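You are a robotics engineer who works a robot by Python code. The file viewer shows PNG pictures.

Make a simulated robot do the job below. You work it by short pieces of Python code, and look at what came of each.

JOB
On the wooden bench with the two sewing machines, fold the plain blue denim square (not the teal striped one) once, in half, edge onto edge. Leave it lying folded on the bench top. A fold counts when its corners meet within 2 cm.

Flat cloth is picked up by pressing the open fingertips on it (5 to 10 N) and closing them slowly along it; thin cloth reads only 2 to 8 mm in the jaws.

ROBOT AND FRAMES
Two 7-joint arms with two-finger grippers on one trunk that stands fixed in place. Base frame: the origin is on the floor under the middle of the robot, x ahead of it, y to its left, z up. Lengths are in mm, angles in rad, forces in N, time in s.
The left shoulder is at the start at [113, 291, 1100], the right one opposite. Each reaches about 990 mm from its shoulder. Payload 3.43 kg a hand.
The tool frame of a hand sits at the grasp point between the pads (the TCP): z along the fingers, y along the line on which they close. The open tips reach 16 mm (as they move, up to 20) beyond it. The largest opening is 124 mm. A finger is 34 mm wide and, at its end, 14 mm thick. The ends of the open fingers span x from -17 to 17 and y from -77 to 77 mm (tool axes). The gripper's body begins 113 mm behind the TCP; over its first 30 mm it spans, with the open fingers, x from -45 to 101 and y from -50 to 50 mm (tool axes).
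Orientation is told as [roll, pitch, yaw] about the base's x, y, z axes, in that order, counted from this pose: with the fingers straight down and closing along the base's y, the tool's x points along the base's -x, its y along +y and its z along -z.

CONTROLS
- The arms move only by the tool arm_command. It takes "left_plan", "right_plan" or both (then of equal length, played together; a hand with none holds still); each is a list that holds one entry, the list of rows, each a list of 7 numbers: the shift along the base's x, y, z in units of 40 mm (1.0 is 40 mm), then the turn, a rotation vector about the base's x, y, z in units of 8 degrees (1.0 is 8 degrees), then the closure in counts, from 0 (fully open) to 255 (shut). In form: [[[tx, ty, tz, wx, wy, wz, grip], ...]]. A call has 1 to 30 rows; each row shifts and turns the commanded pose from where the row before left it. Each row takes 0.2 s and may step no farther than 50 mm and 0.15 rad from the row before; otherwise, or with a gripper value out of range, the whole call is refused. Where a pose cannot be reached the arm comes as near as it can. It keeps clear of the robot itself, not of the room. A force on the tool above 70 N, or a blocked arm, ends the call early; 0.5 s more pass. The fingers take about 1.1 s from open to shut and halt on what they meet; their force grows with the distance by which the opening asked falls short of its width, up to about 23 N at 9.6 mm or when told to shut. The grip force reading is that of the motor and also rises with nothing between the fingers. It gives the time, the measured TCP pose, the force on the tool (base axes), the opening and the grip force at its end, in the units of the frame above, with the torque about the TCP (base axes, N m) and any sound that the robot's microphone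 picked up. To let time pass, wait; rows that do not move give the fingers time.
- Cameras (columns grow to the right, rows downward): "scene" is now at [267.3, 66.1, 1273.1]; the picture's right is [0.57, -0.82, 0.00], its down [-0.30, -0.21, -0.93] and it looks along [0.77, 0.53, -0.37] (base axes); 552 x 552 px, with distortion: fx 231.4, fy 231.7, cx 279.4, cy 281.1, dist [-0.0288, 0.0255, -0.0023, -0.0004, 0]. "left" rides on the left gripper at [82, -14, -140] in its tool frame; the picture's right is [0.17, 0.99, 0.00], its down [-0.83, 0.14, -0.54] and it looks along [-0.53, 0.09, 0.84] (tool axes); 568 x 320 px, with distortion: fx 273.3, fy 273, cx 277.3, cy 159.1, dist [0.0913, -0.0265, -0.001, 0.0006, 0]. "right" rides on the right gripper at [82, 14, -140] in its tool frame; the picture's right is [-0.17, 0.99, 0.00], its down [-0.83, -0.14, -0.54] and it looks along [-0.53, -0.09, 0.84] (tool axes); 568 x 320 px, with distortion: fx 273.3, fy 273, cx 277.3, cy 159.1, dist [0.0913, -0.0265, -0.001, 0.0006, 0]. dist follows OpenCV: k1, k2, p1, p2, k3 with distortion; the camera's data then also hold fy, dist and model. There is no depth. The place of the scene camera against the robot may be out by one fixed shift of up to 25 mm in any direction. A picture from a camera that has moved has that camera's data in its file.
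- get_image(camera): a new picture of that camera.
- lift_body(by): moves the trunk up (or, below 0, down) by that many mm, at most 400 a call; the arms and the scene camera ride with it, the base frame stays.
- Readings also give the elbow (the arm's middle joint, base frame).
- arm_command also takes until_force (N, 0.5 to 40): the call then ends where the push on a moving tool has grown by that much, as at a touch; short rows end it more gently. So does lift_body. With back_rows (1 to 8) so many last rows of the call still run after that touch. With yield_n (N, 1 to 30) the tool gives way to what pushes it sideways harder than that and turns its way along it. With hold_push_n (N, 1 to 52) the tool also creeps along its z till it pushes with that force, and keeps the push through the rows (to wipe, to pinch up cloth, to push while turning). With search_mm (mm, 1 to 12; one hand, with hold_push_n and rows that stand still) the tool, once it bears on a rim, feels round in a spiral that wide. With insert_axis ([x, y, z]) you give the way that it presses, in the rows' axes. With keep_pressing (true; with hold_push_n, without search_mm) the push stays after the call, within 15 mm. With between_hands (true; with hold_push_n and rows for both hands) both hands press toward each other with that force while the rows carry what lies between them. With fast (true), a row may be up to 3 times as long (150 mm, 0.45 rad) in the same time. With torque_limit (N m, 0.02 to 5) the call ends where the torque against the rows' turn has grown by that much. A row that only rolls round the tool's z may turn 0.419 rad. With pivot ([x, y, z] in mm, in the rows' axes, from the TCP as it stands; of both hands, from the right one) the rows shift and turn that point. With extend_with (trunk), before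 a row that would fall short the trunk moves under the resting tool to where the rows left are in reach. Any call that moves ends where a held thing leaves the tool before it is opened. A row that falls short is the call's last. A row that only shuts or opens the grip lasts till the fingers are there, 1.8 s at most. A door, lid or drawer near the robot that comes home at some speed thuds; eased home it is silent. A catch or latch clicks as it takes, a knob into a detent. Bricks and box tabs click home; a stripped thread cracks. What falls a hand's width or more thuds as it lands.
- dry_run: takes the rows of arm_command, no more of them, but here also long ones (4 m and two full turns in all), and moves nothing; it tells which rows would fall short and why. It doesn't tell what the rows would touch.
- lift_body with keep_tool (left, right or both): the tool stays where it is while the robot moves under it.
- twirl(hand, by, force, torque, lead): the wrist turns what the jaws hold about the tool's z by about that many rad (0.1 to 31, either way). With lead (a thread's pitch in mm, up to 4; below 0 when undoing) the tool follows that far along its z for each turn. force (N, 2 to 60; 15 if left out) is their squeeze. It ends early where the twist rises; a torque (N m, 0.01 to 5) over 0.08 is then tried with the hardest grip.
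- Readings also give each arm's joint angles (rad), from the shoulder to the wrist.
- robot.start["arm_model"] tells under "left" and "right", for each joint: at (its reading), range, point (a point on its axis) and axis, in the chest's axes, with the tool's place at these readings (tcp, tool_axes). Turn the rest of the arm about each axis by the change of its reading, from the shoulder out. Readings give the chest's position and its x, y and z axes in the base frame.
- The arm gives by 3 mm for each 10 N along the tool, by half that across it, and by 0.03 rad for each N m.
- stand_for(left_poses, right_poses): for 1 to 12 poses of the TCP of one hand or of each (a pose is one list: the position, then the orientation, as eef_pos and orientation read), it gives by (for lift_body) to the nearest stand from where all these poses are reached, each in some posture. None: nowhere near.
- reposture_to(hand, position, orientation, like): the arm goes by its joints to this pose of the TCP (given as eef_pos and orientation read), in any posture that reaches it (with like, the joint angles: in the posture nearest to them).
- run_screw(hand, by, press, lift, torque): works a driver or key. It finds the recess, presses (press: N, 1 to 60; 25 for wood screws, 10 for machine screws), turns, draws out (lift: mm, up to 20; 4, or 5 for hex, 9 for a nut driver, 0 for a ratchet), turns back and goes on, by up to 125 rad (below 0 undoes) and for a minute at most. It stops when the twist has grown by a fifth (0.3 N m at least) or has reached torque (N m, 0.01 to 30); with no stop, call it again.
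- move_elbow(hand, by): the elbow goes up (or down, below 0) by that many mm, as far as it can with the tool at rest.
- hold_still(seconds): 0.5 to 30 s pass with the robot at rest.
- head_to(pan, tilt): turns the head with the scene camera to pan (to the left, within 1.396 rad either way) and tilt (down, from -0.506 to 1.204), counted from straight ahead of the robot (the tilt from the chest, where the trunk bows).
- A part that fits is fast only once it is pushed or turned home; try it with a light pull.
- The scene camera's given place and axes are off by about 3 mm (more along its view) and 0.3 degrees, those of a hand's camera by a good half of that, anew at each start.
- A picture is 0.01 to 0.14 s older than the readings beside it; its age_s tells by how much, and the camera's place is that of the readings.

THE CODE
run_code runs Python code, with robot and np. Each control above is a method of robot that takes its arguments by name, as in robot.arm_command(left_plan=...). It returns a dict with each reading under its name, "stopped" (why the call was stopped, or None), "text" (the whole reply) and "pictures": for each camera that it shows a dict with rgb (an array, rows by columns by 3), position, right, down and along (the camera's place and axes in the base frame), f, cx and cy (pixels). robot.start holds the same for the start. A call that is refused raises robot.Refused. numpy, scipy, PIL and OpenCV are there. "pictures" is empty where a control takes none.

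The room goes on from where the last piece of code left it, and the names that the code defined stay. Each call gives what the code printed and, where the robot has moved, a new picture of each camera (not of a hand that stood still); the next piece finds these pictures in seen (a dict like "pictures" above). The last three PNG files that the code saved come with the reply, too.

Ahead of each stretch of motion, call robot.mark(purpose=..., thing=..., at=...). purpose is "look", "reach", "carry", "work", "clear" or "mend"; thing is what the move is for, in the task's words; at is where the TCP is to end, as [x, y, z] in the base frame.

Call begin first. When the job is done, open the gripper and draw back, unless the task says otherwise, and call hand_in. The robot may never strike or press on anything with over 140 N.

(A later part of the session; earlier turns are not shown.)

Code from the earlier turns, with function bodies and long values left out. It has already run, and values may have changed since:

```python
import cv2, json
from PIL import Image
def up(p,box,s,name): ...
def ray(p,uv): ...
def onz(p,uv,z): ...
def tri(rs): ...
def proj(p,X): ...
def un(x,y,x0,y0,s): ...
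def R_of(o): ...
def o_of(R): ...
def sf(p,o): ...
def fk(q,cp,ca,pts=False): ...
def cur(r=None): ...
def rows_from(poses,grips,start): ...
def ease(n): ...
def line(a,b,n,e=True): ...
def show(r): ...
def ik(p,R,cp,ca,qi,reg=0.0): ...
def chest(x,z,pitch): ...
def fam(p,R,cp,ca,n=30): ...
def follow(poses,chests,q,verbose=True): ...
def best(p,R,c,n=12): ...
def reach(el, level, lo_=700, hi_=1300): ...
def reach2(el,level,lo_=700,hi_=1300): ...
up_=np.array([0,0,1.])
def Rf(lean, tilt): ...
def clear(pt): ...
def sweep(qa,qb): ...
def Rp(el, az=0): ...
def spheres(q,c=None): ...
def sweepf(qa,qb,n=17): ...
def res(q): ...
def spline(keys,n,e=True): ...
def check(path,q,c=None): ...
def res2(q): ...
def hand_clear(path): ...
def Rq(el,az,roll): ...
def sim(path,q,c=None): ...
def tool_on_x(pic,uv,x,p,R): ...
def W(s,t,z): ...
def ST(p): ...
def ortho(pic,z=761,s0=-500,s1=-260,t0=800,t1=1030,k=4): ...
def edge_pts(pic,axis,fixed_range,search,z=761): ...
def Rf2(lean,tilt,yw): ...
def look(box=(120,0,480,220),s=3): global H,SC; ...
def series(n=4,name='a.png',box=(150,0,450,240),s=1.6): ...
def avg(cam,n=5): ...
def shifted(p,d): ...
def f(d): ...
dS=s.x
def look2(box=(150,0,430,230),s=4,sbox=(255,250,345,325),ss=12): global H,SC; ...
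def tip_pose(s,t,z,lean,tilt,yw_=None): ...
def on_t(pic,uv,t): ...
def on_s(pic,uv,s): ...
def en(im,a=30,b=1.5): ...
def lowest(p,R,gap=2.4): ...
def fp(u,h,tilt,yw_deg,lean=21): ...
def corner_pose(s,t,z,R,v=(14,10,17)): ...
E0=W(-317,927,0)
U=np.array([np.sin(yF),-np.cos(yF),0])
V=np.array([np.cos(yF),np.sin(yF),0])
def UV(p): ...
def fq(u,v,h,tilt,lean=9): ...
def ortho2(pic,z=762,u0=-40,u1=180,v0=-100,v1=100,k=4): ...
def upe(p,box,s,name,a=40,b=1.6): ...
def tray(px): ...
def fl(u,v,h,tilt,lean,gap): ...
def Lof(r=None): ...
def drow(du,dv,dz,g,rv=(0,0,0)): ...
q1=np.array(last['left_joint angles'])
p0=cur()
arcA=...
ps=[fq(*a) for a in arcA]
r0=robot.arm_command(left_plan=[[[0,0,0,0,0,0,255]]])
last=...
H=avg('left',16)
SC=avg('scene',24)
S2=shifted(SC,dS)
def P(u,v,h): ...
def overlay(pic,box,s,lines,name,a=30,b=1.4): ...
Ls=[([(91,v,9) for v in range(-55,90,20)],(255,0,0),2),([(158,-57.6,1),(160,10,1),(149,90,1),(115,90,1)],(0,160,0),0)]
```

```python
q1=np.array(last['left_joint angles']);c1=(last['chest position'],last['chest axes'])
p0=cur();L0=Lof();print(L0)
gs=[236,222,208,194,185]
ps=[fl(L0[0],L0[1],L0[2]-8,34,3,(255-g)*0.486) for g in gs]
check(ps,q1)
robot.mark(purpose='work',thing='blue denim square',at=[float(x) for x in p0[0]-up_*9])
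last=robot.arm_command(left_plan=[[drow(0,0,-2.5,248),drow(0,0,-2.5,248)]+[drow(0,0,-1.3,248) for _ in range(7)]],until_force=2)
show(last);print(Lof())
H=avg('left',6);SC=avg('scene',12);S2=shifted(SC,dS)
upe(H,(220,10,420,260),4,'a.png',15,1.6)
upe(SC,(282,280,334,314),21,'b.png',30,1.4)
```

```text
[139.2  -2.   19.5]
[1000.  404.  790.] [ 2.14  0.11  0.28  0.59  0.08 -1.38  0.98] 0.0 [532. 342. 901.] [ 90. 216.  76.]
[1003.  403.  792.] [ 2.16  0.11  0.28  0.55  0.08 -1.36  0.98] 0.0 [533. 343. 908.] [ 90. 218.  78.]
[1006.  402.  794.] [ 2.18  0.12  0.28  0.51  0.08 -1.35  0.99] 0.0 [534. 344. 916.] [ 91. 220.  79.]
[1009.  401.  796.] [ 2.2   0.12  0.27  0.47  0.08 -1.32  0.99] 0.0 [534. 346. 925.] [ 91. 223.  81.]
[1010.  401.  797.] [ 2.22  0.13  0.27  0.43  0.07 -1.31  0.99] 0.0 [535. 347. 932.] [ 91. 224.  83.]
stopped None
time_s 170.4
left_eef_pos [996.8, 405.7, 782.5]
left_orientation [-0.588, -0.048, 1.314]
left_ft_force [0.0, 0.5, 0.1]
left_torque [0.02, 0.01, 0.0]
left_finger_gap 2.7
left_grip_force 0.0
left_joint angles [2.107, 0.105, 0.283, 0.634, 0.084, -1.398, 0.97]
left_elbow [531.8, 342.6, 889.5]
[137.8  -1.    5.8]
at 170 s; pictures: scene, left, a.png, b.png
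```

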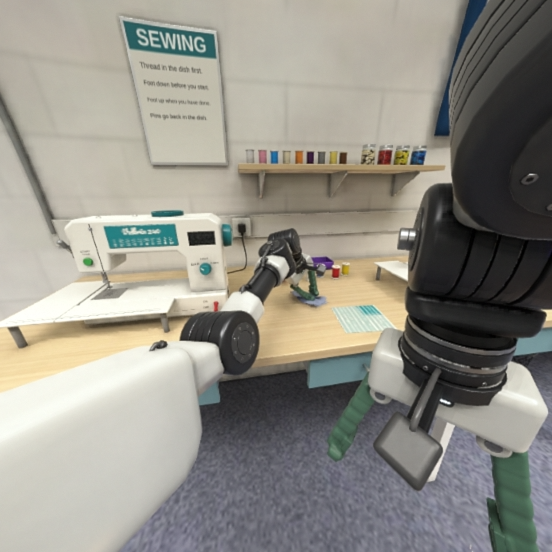

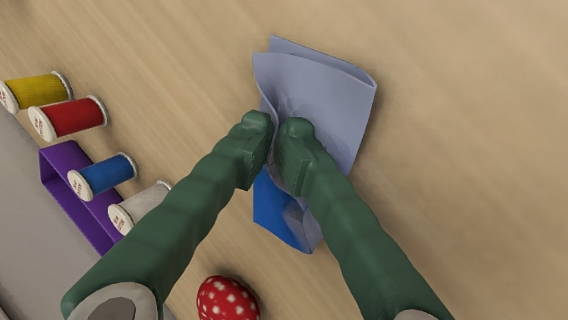

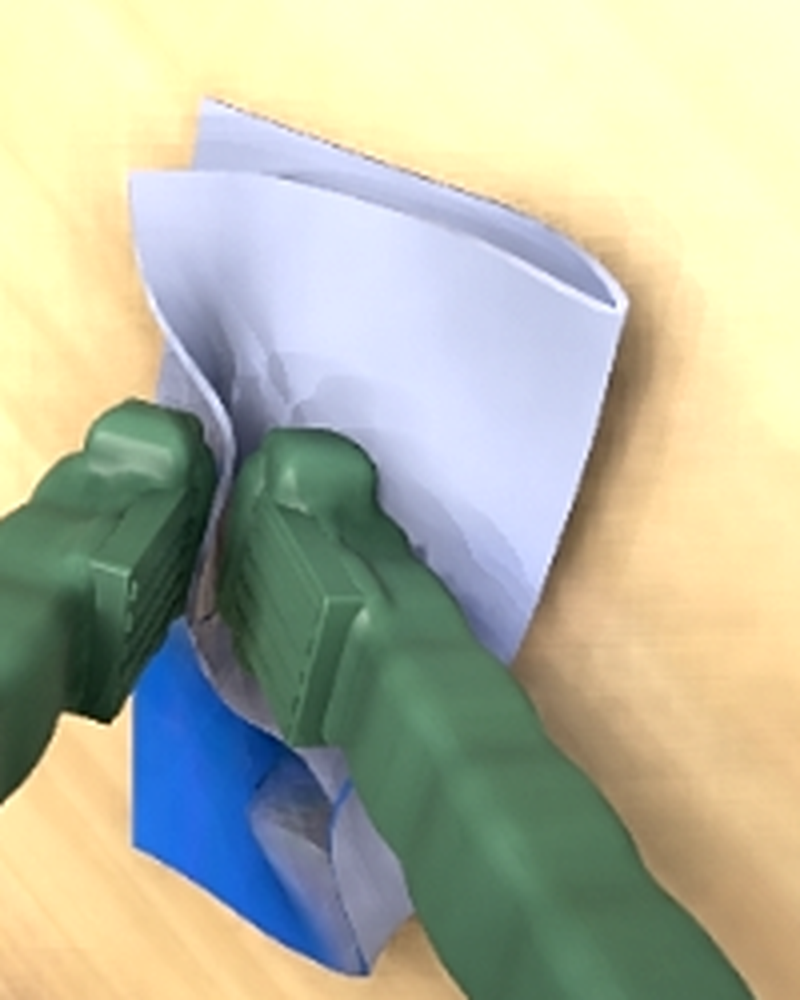

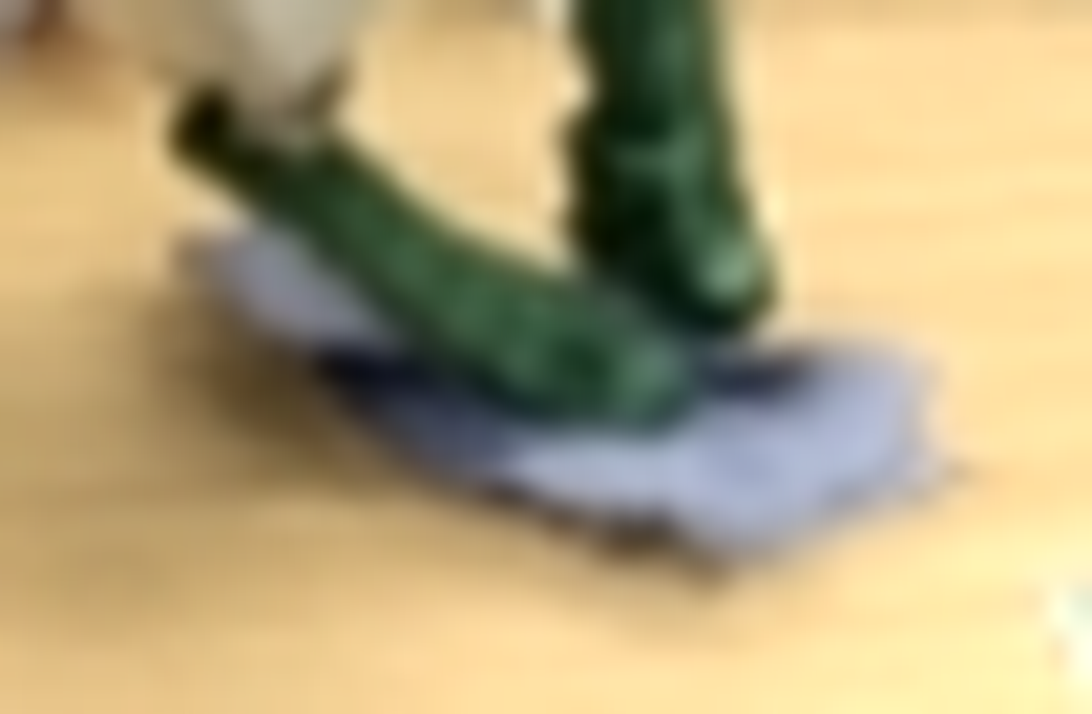

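```python
H=avg('left',20);SC=avg('scene',24);S2=shifted(SC,dS)
upe(H,(250,150,340,265),9,'a.png',15,1.9)
print(UV(np.array(H['position'])))
for px in [(267,162),(276,185),(295,198),(302,213),(307,207),(303,225),(311,253),(322,238),(283,213),(253,221),(252,53),(271,34),(376,85)]:
    print(px,[(UV(onz(H,px,761+h)).round().astype(int).tolist(),proj(S2,onz(H,px,761+h))[0].round(1).tolist()) for h in (2,12,22,32)])
```

```text
[ 64.8 -92.  141.3]
(267, 162) [([146, 26, 2], [307.7, 295.2]), ([140, 18, 12], [308.4, 293.9]), ([134, 9, 22], [309.1, 292.6]), ([128, 1, 32], [309.8, 291.2])]
(276, 185) [([135, 42, 2], [302.7, 294.6]), ([130, 32, 12], [303.7, 293.4]), ([125, 22, 22], [304.7, 292.1]), ([120, 13, 32], [305.7, 290.8])]
(295, 198) [([117, 43, 2], [299.1, 295.7]), ([114, 34, 12], [300.3, 294.4]), ([110, 24, 22], [301.5, 293.0]), ([106, 14, 32], [302.7, 291.6])]
(302, 213) [([109, 53, 2], [295.7, 295.5]), ([106, 42, 12], [297.1, 294.2]), ([103, 32, 22], [298.5, 292.8]), ([100, 22, 32], [300.0, 291.5])]
(307, 207) [([107, 45, 2], [296.8, 296.3]), ([104, 35, 12], [298.1, 295.0]), ([101, 25, 22], [299.4, 293.6]), ([98, 16, 32], [300.8, 292.1])]
(303, 225) [([106, 63, 2], [293.2, 294.8]), ([103, 52, 12], [294.7, 293.6]), ([100, 41, 22], [296.2, 292.3]), ([97, 30, 32], [297.8, 290.9])]
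(311, 253) [([93, 85, 2], [286.8, 293.8]), ([91, 73, 12], [288.6, 292.6]), ([89, 60, 22], [290.6, 291.4]), ([87, 47, 32], [292.5, 290.1])]
(322, 238) [([89, 64, 2], [289.8, 295.9]), ([87, 53, 12], [291.5, 294.6]), ([86, 42, 22], [293.3, 293.2]), ([84, 30, 32], [295.1, 291.8])]
(283, 213) [([124, 64, 2], [296.6, 293.5]), ([119, 53, 12], [297.9, 292.3]), ([115, 41, 22], [299.2, 291.1]), ([111, 30, 32], [300.6, 289.9])]
(253, 221) [([149, 93, 2], [296.3, 289.4]), ([143, 80, 12], [297.5, 288.5]), ([137, 66, 22], [298.9, 287.6]), ([131, 53, 32], [300.2, 286.6])]
(252, 53) [([169, -44, 2], [326.3, 299.8]), ([162, -48, 12], [325.9, 298.2]), ([154, -51, 22], [325.5, 296.6]), ([147, -54, 32], [325.0, 294.9])]
(271, 34) [([158, -58, 2], [327.1, 302.1]), ([151, -60, 12], [326.6, 300.3]), ([144, -62, 22], [326.1, 298.5]), ([138, -65, 32], [325.6, 296.6])]
(376, 85) [([93, -50, 2], [313.0, 306.8]), ([91, -54, 12], [313.4, 304.6]), ([89, -56, 22], [313.8, 302.5]), ([87, -60, 32], [314.2, 300.2])]
at 170 s; pictures: a.png
```

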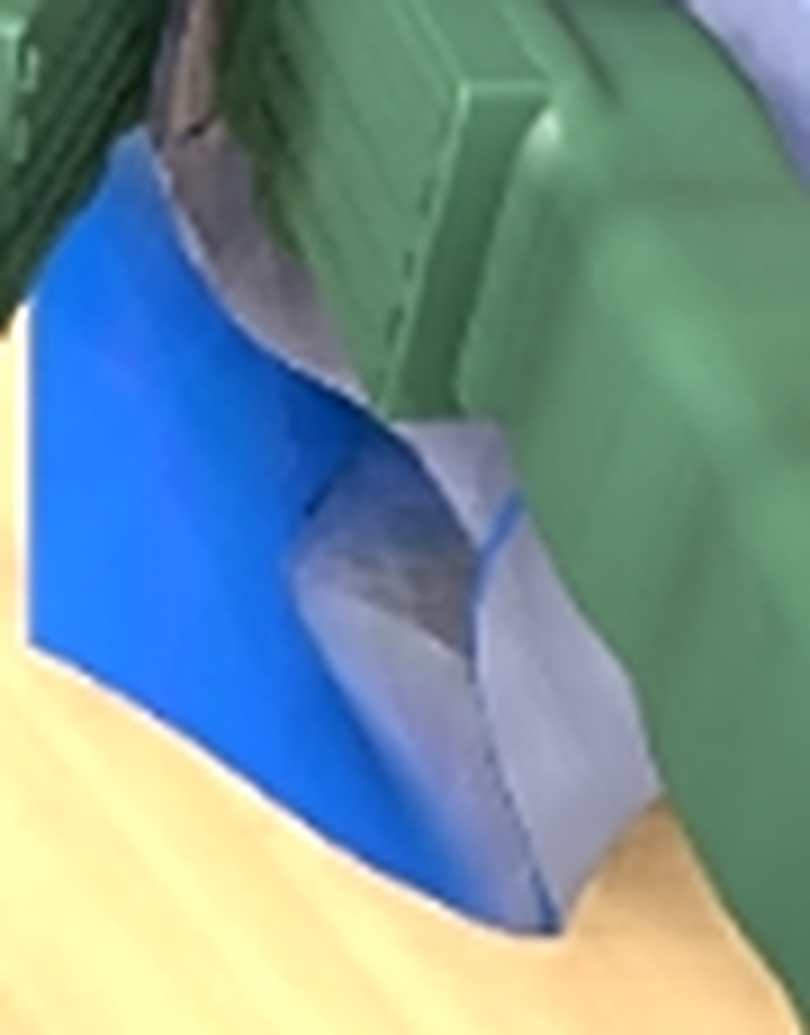

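```python
p0=cur();ydir=p0[1][:,1]
gs=[238,226,214,202,192];prev=3.0;br=[]
for g in gs:
    gp=(255-g)*0.486;d=-ydir*(gp-prev)/2-up_*0.1;prev=gp
    br.append([float(x) for x in (*(d/40),0,0,0,g)])
rows=[drow(0,0,-1,248) for _ in range(5)]+br
last=robot.arm_command(left_plan=[rows],until_force=2,back_rows=len(br))
show(last);print(Lof())
H=avg('left',8);SC=avg('scene',16);S2=shifted(SC,dS)
upe(H,(220,20,430,270),4,'a.png',15,1.6)
upe(SC,(282,280,334,314),21,'b.png',30,1.4)
Image.fromarray(ortho2(H,u0=20,u1=220,v0=-90,v1=120)).save('c.png')
```

```text
stopped None
time_s 172.8
left_eef_pos [1007.4, 401.9, 790.4]
left_orientation [-0.595, -0.046, 1.316]
left_ft_force [-0.9, -0.2, 4.2]
left_torque [0.01, 0.11, -0.01]
left_finger_gap 30.3
left_grip_force 0.0
left_joint angles [2.169, 0.115, 0.276, 0.522, 0.082, -1.344, 0.981]
left_elbow [532.6, 340.6, 911.8]
[137.7  -1.7   6. ]
at 173 s; pictures: scene, left, a.png, b.png, c.png
```

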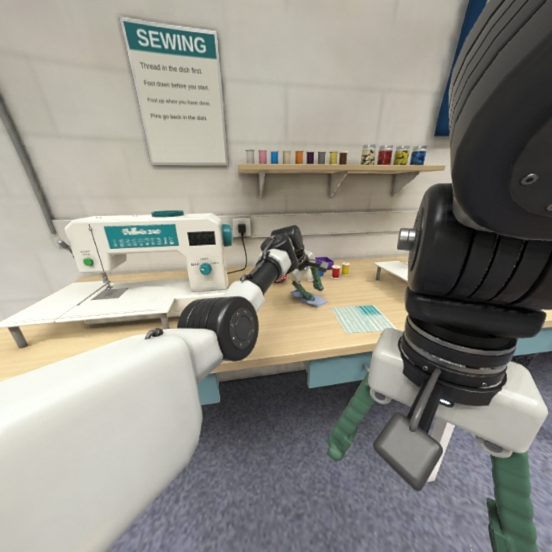

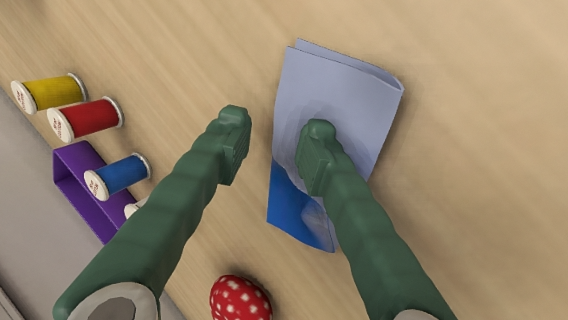

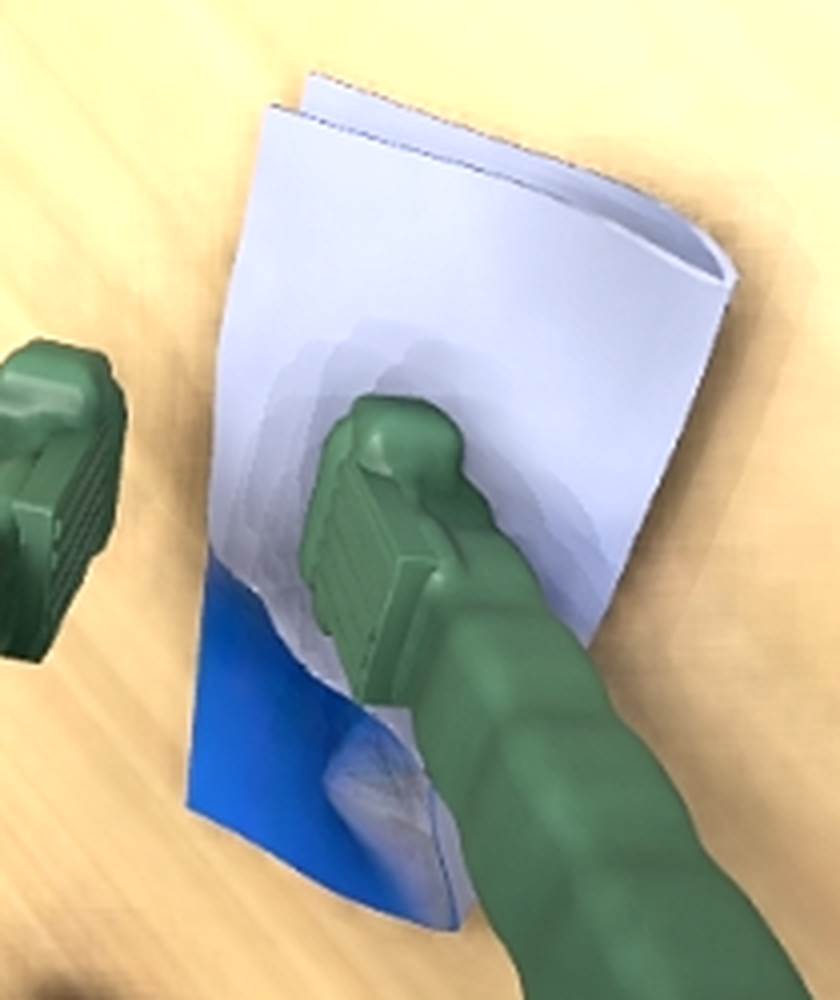

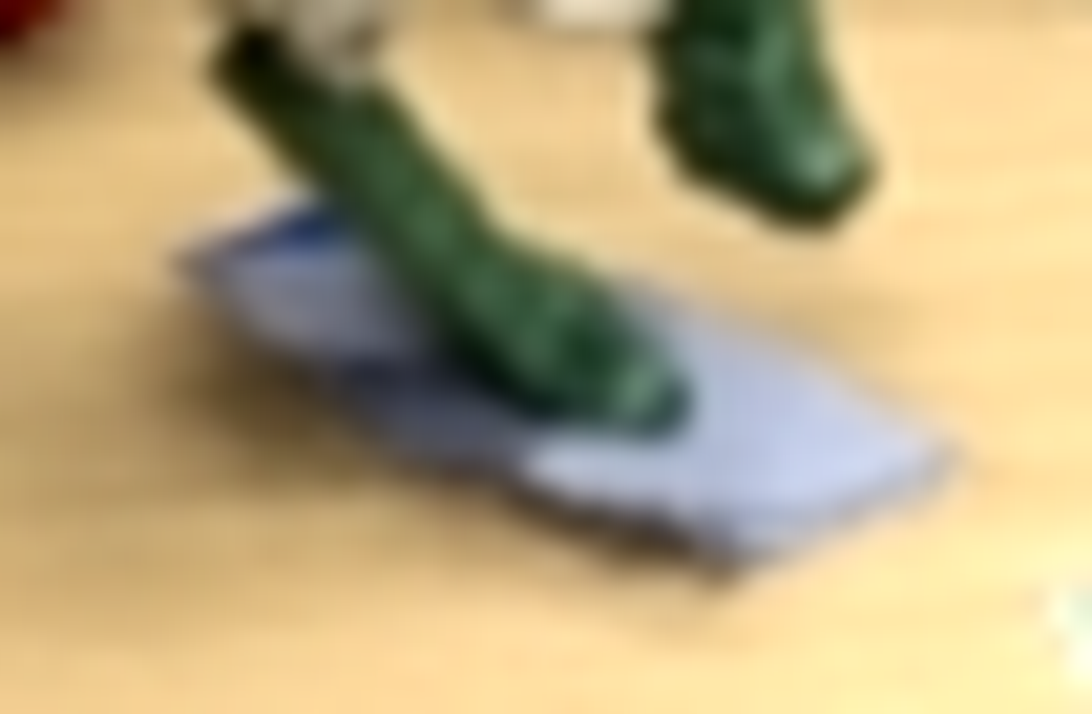

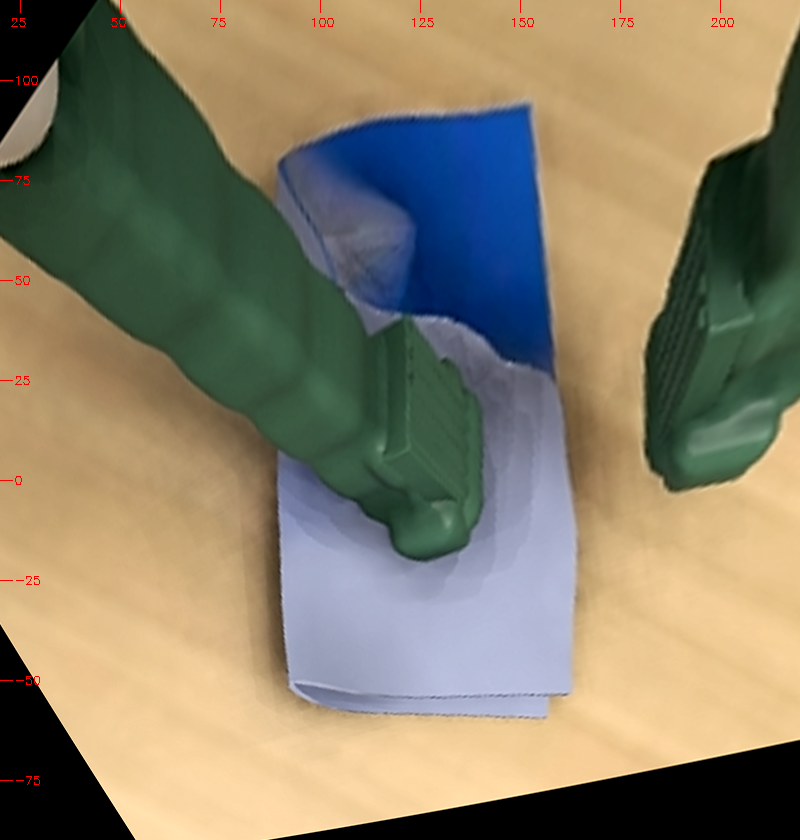

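```python
H=avg('left',30);SC=avg('scene',30);S2=shifted(SC,dS)
upe(H,(260,145,350,260),10,'a.png',25,2.1)
upe(SC,(286,284,312,306),40,'b.png',30,1.6)
Image.fromarray(ortho2(H,z=770,u0=70,u1=175,v0=0,v1=100,k=9)).save('c.png')
```

```text
at 173 s; pictures: a.png, b.png, c.png
```

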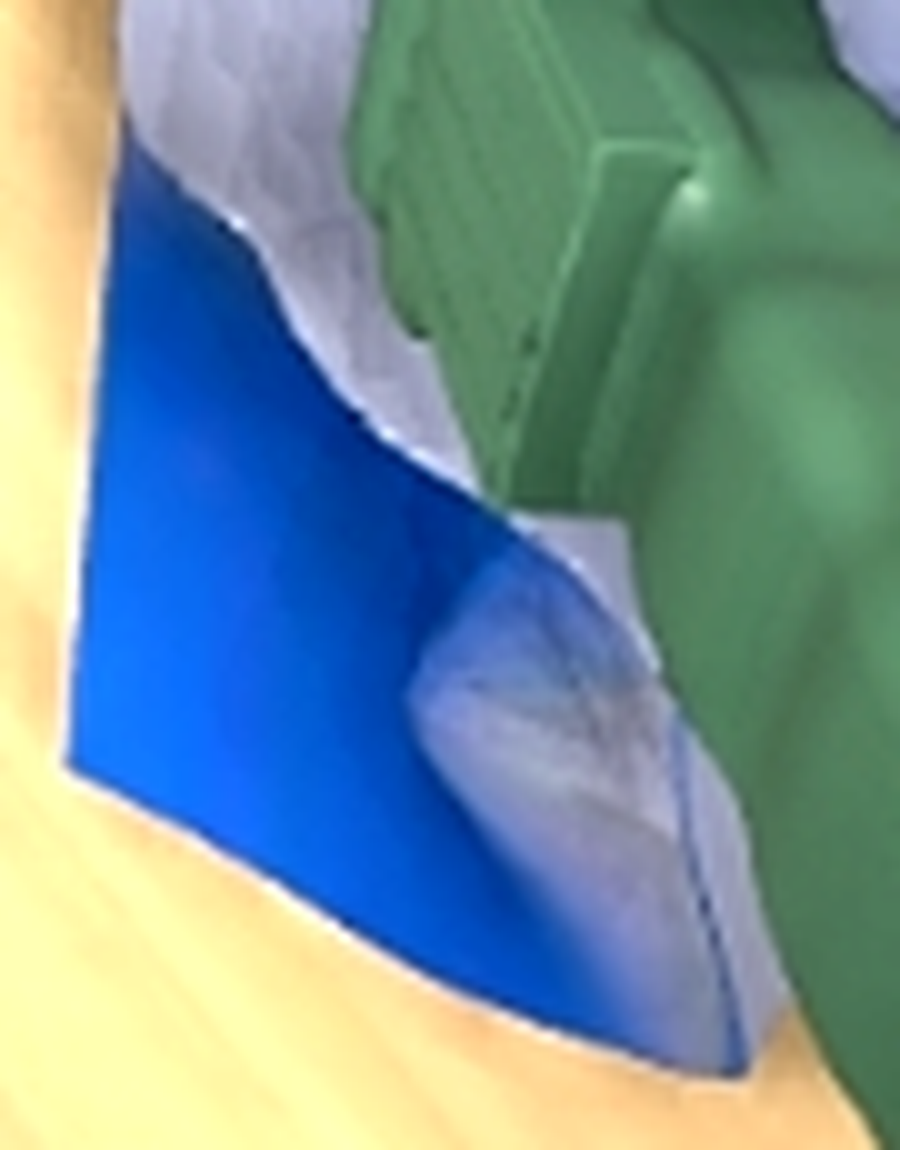

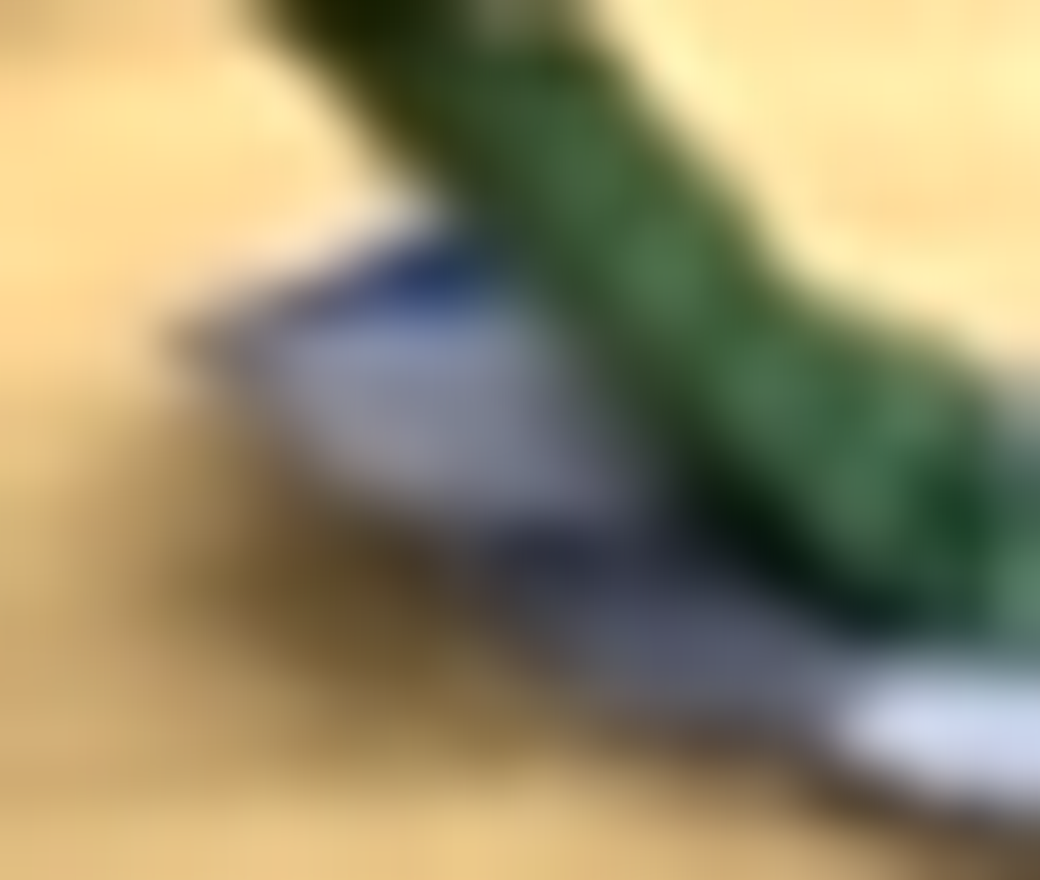

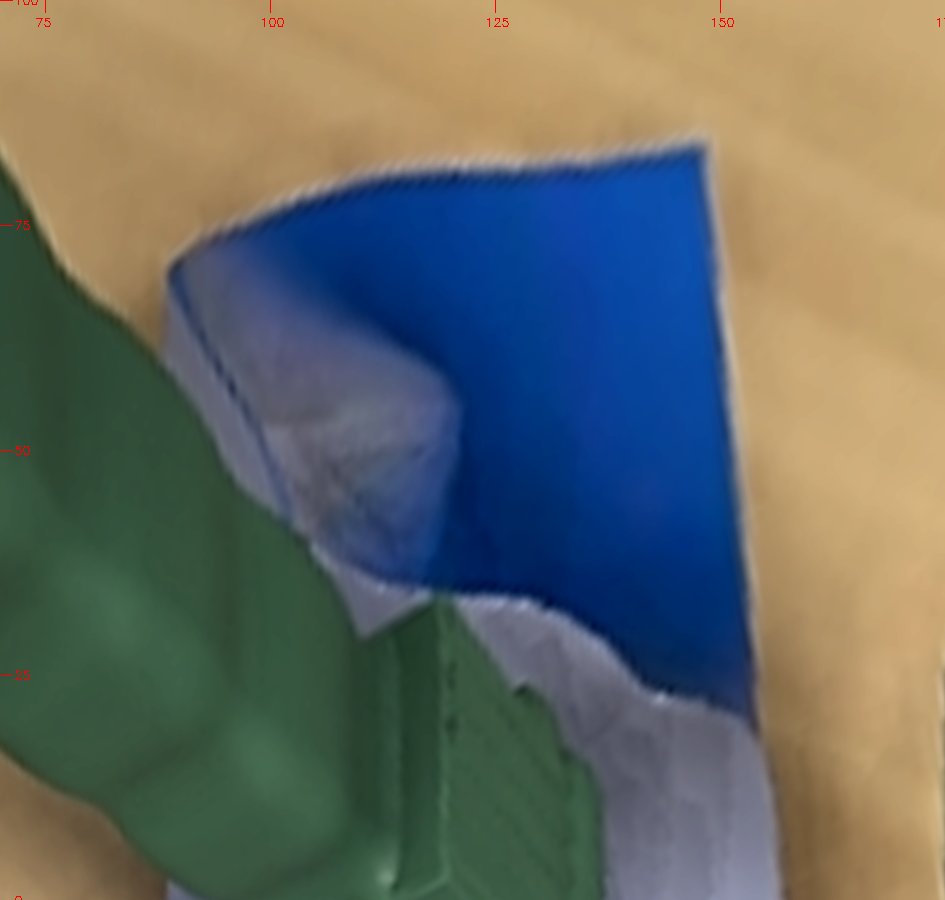

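```python
q1=np.array(last['left_joint angles']);c1=(last['chest position'],last['chest axes'])
A=[(138,-1.7,11,34,3,30),(138,0,22,33.5,3.5,32),(135,10,35,32,5,35),(128,27,43,30,7,38),(120,45,45,28,9,40),(115,57,44,27,10,40),(113,61,43,26.5,10,40)]
ps=[fl(*a) for a in A]
check(ps,q1);print(sim(ps,q1))
gs=[round(255-a[5]/0.486) for a in A]
robot.mark(purpose='mend',thing='rolled-in corner of the blue denim square',at=[float(x) for x in ps[-1][0]])
m=sim(ps,q1)
if m[1].min()>20 and m[2]<0.01:
    last=robot.arm_command(left_plan=rows_from(ps,gs,cur()))
    show(last);print(Lof())
    H=avg('left',12);SC=avg('scene',16);S2=shifted(SC,dS)
    upe(H,(190,0,400,190),5,'a.png',25,1.5)
    upe(SC,(282,280,334,314),21,'b.png',30,1.4)
    Image.fromarray(ortho2(H,u0=20,u1=220,v0=-90,v1=120)).save('c.png')
```

```text
[1008.  402.  795.] [ 2.2   0.12  0.28  0.47  0.08 -1.33  0.99] 0.0 [534. 346. 924.] [ 91. 222.  81.]
[1009.  403.  807.] [ 2.24  0.13  0.25  0.41  0.08 -1.31  1.  ] 0.0 [534. 348. 942.] [ 92. 229.  93.]
[1011.  413.  820.] [ 2.37  0.17  0.18  0.17  0.   -1.22  1.09] 0.005 [530. 362. 991.] [ 83. 239. 108.]
[1011.  430.  829.] [ 2.38  0.18  0.12  0.17  0.   -1.23  1.11] 0.03 [529. 364. 996.] [ 78. 240. 117.]
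[1009.  448.  831.] [ 2.39  0.2   0.08  0.17  0.   -1.24  1.11] 0.051 [528. 368. 998.] [ 71. 237. 119.]
[1008.  460.  830.] [ 2.39  0.21  0.06  0.17  0.   -1.23  1.11] 0.061 [528. 371. 998.] [ 65. 233. 118.]
[1008.  465.  829.] [ 2.39  0.21  0.06  0.17  0.   -1.24  1.1 ] 0.067 [527. 373. 997.] [ 62. 231. 117.]
(array([ 2.38559883e+00,  2.12520063e-01,  5.58455654e-02,  1.73642840e-01,
        1.35511956e-04, -1.23662140e+00,  1.10294526e+00]), array([ 61.91957528, 221.88264758, 118.30109091]), np.float64(0.067388611631455), np.float64(0.13873284011386736))
at 173 s; pictures: none, as the robot has not moved
```

```python
for tgt in [(113,61,43),(100,30,20),(150,88,15)]:
    print(tgt)
    for tilt in (20,28,35,42,50):
        s=''
        for lean in (0,10,20,30,40):
            path=line(cur(),fl(*tgt,tilt,lean,25),6)
            q,m,e,mg=sim(path,q1)
            q_,m_,e_,_=sim(path[-1:],q)
            s+=f' | l{lean}: j4 {q_[3]:.2f} j5 {q_[4]:.2f} e{e_:.3f} cl{m_.min():.0f}'
        print(' t',tilt,s)
```

```text
(113, 61, 43)
 t 20  | l0: j4 0.17 j5 0.00 e0.197 cl39 | l10: j4 0.17 j5 0.00 e0.128 cl70 | l20: j4 0.17 j5 0.00 e0.073 cl103 | l30: j4 0.17 j5 0.00 e0.033 cl137 | l40: j4 0.17 j5 0.00 e0.012 cl164
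 t 28  | l0: j4 0.17 j5 0.00 e0.099 cl24 | l10: j4 0.17 j5 0.00 e0.028 cl56 | l20: j4 0.45 j5 0.19 e0.000 cl105 | l30: j4 0.58 j5 0.31 e0.000 cl107 | l40: j4 0.59 j5 0.42 e0.000 cl100
 t 35  | l0: j4 0.17 j5 0.00 e0.017 cl11 | l10: j4 0.60 j5 0.10 e0.000 cl55 | l20: j4 0.76 j5 0.21 e0.000 cl79 | l30: j4 0.82 j5 0.34 e0.000 cl67 | l40: j4 0.80 j5 0.48 e0.000 cl67
 t 42  | l0: j4 0.62 j5 -0.02 e0.000 cl7 | l10: j4 0.84 j5 0.07 e0.000 cl34 | l20: j4 0.95 j5 0.20 e0.000 cl56 | l30: j4 0.98 j5 0.36 e0.000 cl48 | l40: j4 0.94 j5 0.53 e0.000 cl48
 t 50  | l0: j4 0.84 j5 -0.08 e0.000 cl-16 | l10: j4 1.01 j5 0.02 e0.000 cl17 | l20: j4 1.10 j5 0.17 e0.000 cl48 | l30: j4 1.12 j5 0.36 e0.000 cl36 | l40: j4 1.06 j5 0.58 e0.000 cl32
(100, 30, 20)
 t 20  | l0: j4 0.17 j5 0.00 e0.102 cl55 | l10: j4 0.17 j5 0.00 e0.037 cl88 | l20: j4 0.36 j5 0.19 e0.000 cl137 | l30: j4 0.53 j5 0.30 e0.000 cl114 | l40: j4 0.57 j5 0.39 e0.000 cl102
 t 28  | l0: j4 0.17 j5 0.00 e0.003 cl40 | l10: j4 0.63 j5 0.14 e0.000 cl85 | l20: j4 0.77 j5 0.23 e0.000 cl77 | l30: j4 0.83 j5 0.34 e0.000 cl67 | l40: j4 0.82 j5 0.46 e0.000 cl66
 t 35  | l0: j4 0.69 j5 0.03 e0.000 cl34 | l10: j4 0.87 j5 0.13 e0.000 cl65 | l20: j4 0.97 j5 0.24 e0.000 cl54 | l30: j4 1.00 j5 0.37 e0.000 cl47 | l40: j4 0.97 j5 0.52 e0.000 cl46
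 t 42  | l0: j4 0.89 j5 -0.00 e0.000 cl13 | l10: j4 1.04 j5 0.10 e0.000 cl50 | l20: j4 1.12 j5 0.23 e0.000 cl46 | l30: j4 1.13 j5 0.40 e0.000 cl36 | l40: j4 1.08 j5 0.58 e0.000 cl32
 t 50  | l0: j4 1.05 j5 -0.07 e0.000 cl-4 | l10: j4 1.18 j5 0.04 e0.000 cl36 | l20: j4 1.25 j5 0.20 e0.000 cl23 | l30: j4 1.25 j5 0.41 e0.000 cl17 | l40: j4 1.18 j5 0.65 e0.000 cl16
(150, 88, 15)
 t 20  | l0: j4 0.17 j5 0.00 e0.339 cl37 | l10: j4 0.17 j5 0.00 e0.272 cl64 | l20: j4 0.17 j5 0.00 e0.217 cl94 | l30: j4 0.17 j5 0.00 e0.179 cl124 | l40: j4 0.17 j5 0.00 e0.159 cl134
 t 28  | l0: j4 0.17 j5 0.00 e0.245 cl24 | l10: j4 0.17 j5 0.00 e0.175 cl53 | l20: j4 0.17 j5 0.00 e0.120 cl84 | l30: j4 0.17 j5 0.00 e0.086 cl117 | l40: j4 0.17 j5 0.00 e0.075 cl131
 t 35  | l0: j4 0.17 j5 0.00 e0.166 cl12 | l10: j4 0.17 j5 0.00 e0.092 cl42 | l20: j4 0.17 j5 0.00 e0.037 cl75 | l30: j4 0.17 j5 0.00 e0.006 cl111 | l40: j4 0.17 j5 0.00 e0.003 cl126
 t 42  | l0: j4 0.17 j5 0.00 e0.092 cl-0 | l10: j4 0.17 j5 0.00 e0.012 cl30 | l20: j4 0.52 j5 0.16 e0.000 cl79 | l30: j4 0.59 j5 0.31 e0.000 cl82 | l40: j4 0.51 j5 0.45 e0.000 cl76
 t 50  | l0: j4 0.17 j5 0.00 e0.014 cl-15 | l10: j4 0.63 j5 -0.01 e0.000 cl28 | l20: j4 0.78 j5 0.13 e0.000 cl59 | l30: j4 0.81 j5 0.31 e0.000 cl48 | l40: j4 0.73 j5 0.50 e0.000 cl42
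at 173 s; pictures: none, as the robot has not moved
```

```python
A=[(138,-1.7,11,34.5,3.5,30),(137,-1,23,34.5,5,31),(131,3,36,33.5,7,34),(117,10,46,32,9,38),(100,18,51,30,11,42),(86,24,52,28.5,12,45),(80,26,52,28,12,45)]
ps=[fl(*a) for a in A]
check(ps,q1);m=sim(ps,q1);print(m)
gs=[round(255-a[5]/0.486) for a in A]
if m[1].min()>20 and m[2]<0.01:
    robot.mark(purpose='mend',thing='rolled-in corner of the blue denim square',at=[float(x) for x in ps[-1][0]])
    last=robot.arm_command(left_plan=rows_from(ps,gs,cur()))
    show(last);print(Lof())
    H=avg('left',12);SC=avg('scene',16);S2=shifted(SC,dS)
    upe(H,(190,0,400,190),5,'a.png',25,1.5)
    upe(SC,(282,280,334,314),21,'b.png',30,1.4)
    Image.fromarray(ortho2(H,u0=20,u1=220,v0=-90,v1=120)).save('c.png')
```

```text
[1007.  402.  795.] [ 2.17  0.11  0.27  0.52  0.08 -1.34  0.98] 0.0 [533. 343. 915.] [ 93. 221.  80.]
[1007.  402.  808.] [ 2.17  0.11  0.24  0.55  0.1  -1.36  0.99] 0.0 [534. 340. 915.] [ 99. 227.  92.]
[1004.  407.  821.] [ 2.18  0.11  0.19  0.57  0.12 -1.38  1.  ] 0.0 [534. 340. 920.] [102. 230. 107.]
[994. 416. 832.] [ 2.17  0.12  0.14  0.62  0.14 -1.44  1.01] 0.0 [534. 342. 916.] [100. 227. 113.]
[983. 427. 838.] [ 2.16  0.14  0.08  0.68  0.16 -1.5   1.01] 0.0 [532. 346. 910.] [ 96. 221. 107.]
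[973. 436. 839.] [ 2.14  0.15  0.05  0.72  0.16 -1.55  1.01] 0.0 [531. 351. 904.] [ 91. 216. 101.]
[968. 439. 839.] [ 2.13  0.16  0.05  0.75  0.16 -1.57  1.01] 0.0 [530. 353. 901.] [ 86. 213.  97.]
(array([ 2.13154376,  0.16031241,  0.05131363,  0.74637865,  0.16332372,
       -1.56932489,  1.00556046]), array([ 86.37009101, 212.67147106,  96.88290638]), np.float64(2.620677807456407e-06), np.float64(0.4378051072158624))
stopped None
time_s 174.7
left_eef_pos [968.1, 439.6, 835.6]
left_orientation [-0.499, -0.187, 1.387]
left_ft_force [-0.5, 0.2, -0.1]
left_torque [0.01, -0.01, 0.01]
left_finger_gap 45.0
left_grip_force 0.0
left_joint angles [2.126, 0.157, 0.047, 0.756, 0.182, -1.573, 0.993]
left_elbow [529.9, 351.3, 899.8]
[80.3 26.4 48.5]
at 175 s; pictures: scene, left, a.png, b.png, c.png
```

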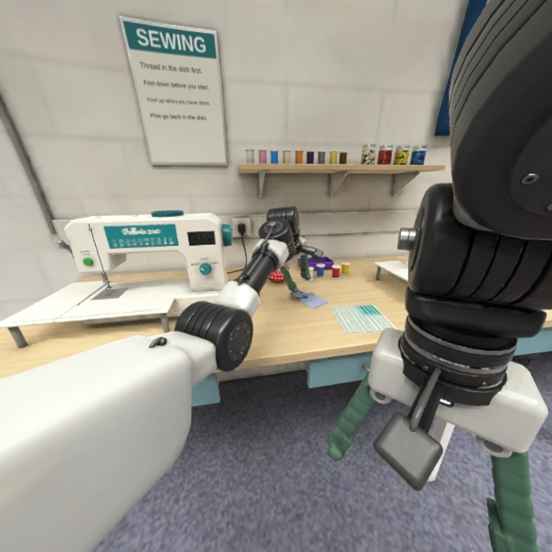

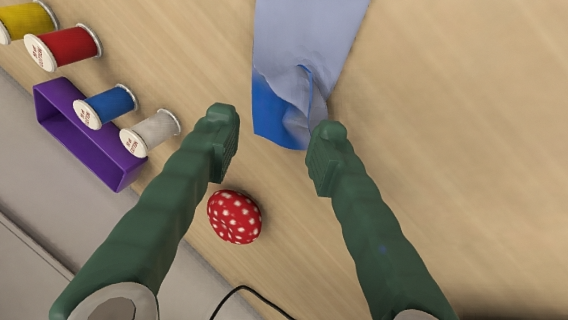

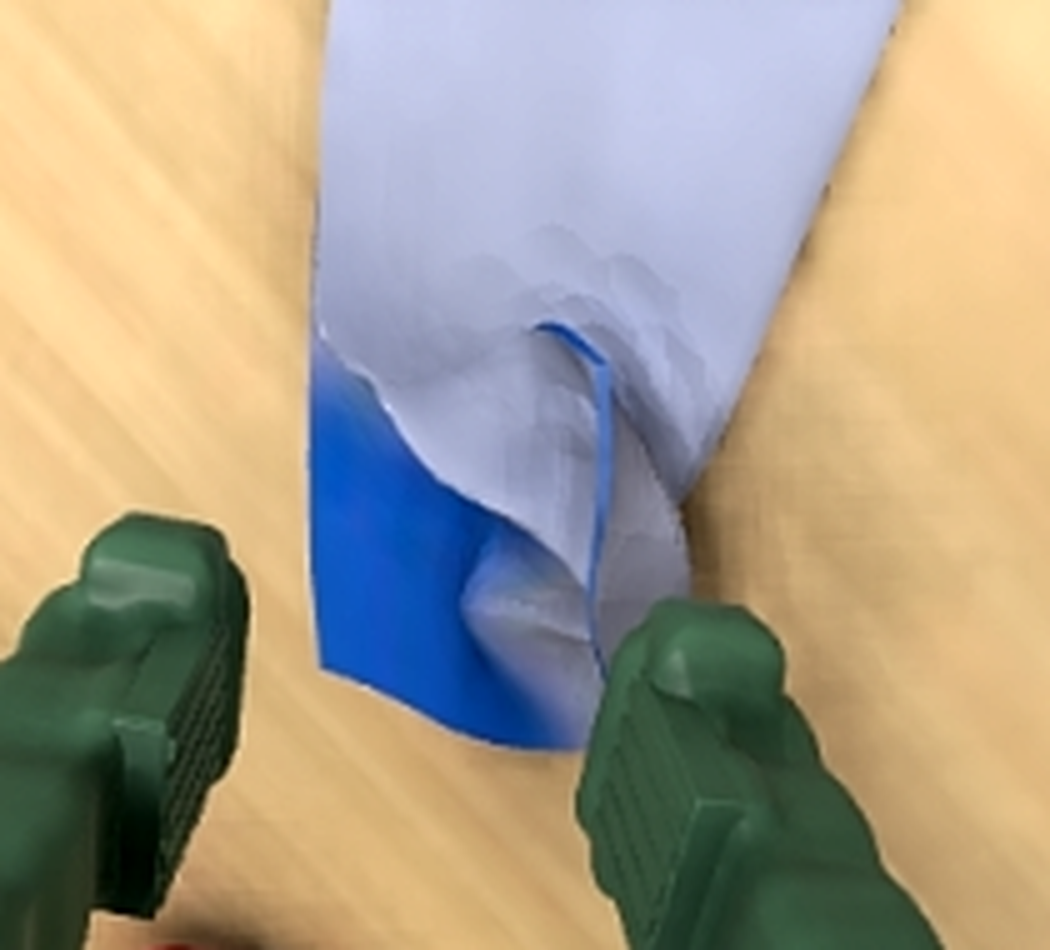

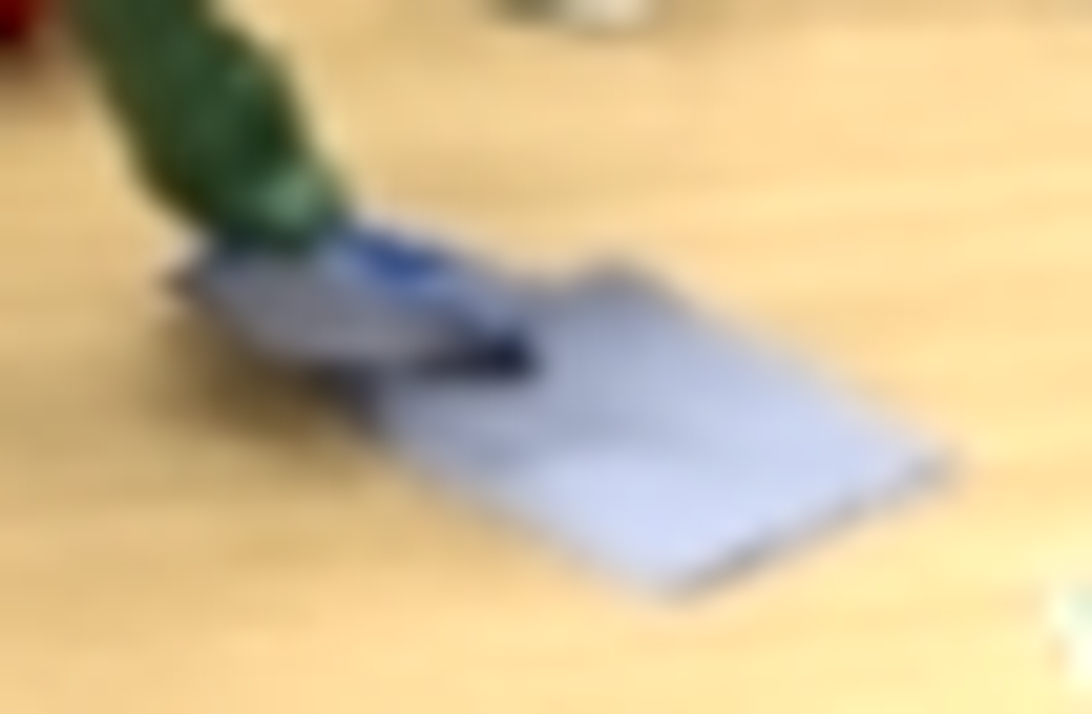

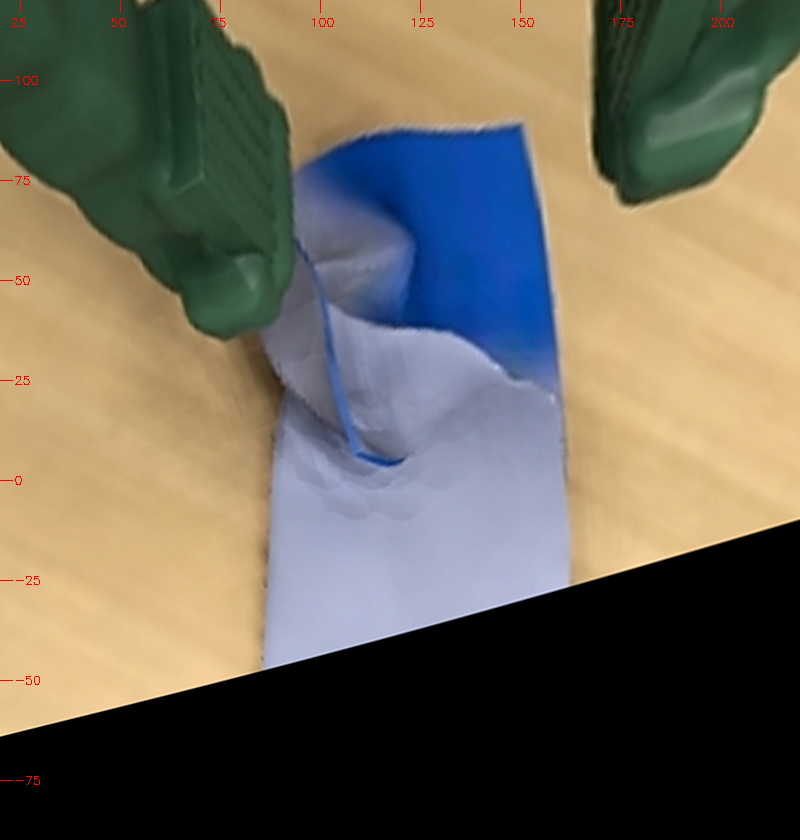

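```python
H=avg('left',40);SC=avg('scene',40);S2=shifted(SC,dS)
upe(H,(248,45,338,155),10,'a.png',70,2.6)
upe(SC,(287,286,315,304),38,'b.png',40,1.7)
print(UV(np.array(H['position'])))
for px in [(311,72.5),(297,65),(310,92),(308,117),(264,76),(254,66),(278,97),(292,104),(283,121),(327,102),(327,114)]:
    print(px,[(UV(onz(H,px,761+h)).round().astype(int).tolist(),proj(S2,onz(H,px,761+h))[0].round(1).tolist()) for h in (4,12,20,28)])
```

```text
[ 47.9 -88.4 188.5]
(311, 72.5) [([108, 5, 4], [304.5, 299.5]), ([105, 1, 12], [304.9, 298.0]), ([102, -3, 20], [305.3, 296.6]), ([100, -7, 28], [305.7, 295.1])]
(297, 65) [([120, 4, 4], [307.1, 298.6]), ([116, 0, 12], [307.4, 297.3]), ([113, -4, 20], [307.7, 295.8]), ([110, -8, 28], [308.0, 294.4])]
(310, 92) [([104, 20, 4], [301.0, 298.3]), ([102, 15, 12], [301.5, 297.0]), ([99, 10, 20], [302.0, 295.6]), ([97, 6, 28], [302.5, 294.1])]
(308, 117) [([100, 42, 4], [296.0, 296.7]), ([98, 36, 12], [296.7, 295.4]), ([95, 30, 20], [297.4, 294.0]), ([93, 25, 28], [298.0, 292.7])]
(264, 76) [([146, 24, 4], [308.3, 294.9]), ([142, 19, 12], [308.5, 293.7]), ([137, 14, 20], [308.8, 292.5]), ([133, 9, 28], [309.0, 291.2])]
(254, 66) [([156, 19, 4], [311.1, 294.6]), ([152, 14, 12], [311.2, 293.4]), ([147, 10, 20], [311.4, 292.1]), ([142, 5, 28], [311.5, 290.9])]
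(278, 97) [([130, 36, 4], [302.9, 295.0]), ([126, 31, 12], [303.3, 293.7]), ([123, 25, 20], [303.7, 292.5]), ([119, 20, 28], [304.2, 291.2])]
(292, 104) [([116, 36, 4], [300.2, 295.9]), ([113, 31, 12], [300.7, 294.6]), ([110, 26, 20], [301.2, 293.4]), ([107, 20, 28], [301.7, 292.0])]
(283, 121) [([121, 57, 4], [297.4, 293.8]), ([118, 50, 12], [298.0, 292.7]), ([114, 44, 20], [298.6, 291.5]), ([111, 38, 28], [299.2, 290.2])]
(327, 102) [([89, 22, 4], [297.5, 299.3]), ([87, 17, 12], [298.1, 297.9]), ([85, 12, 20], [298.8, 296.4]), ([84, 7, 28], [299.4, 295.0])]
(327, 114) [([86, 31, 4], [295.1, 298.7]), ([84, 26, 12], [295.8, 297.3]), ([82, 21, 20], [296.5, 295.8]), ([81, 16, 28], [297.2, 294.4])]
at 175 s; pictures: a.png, b.png
```

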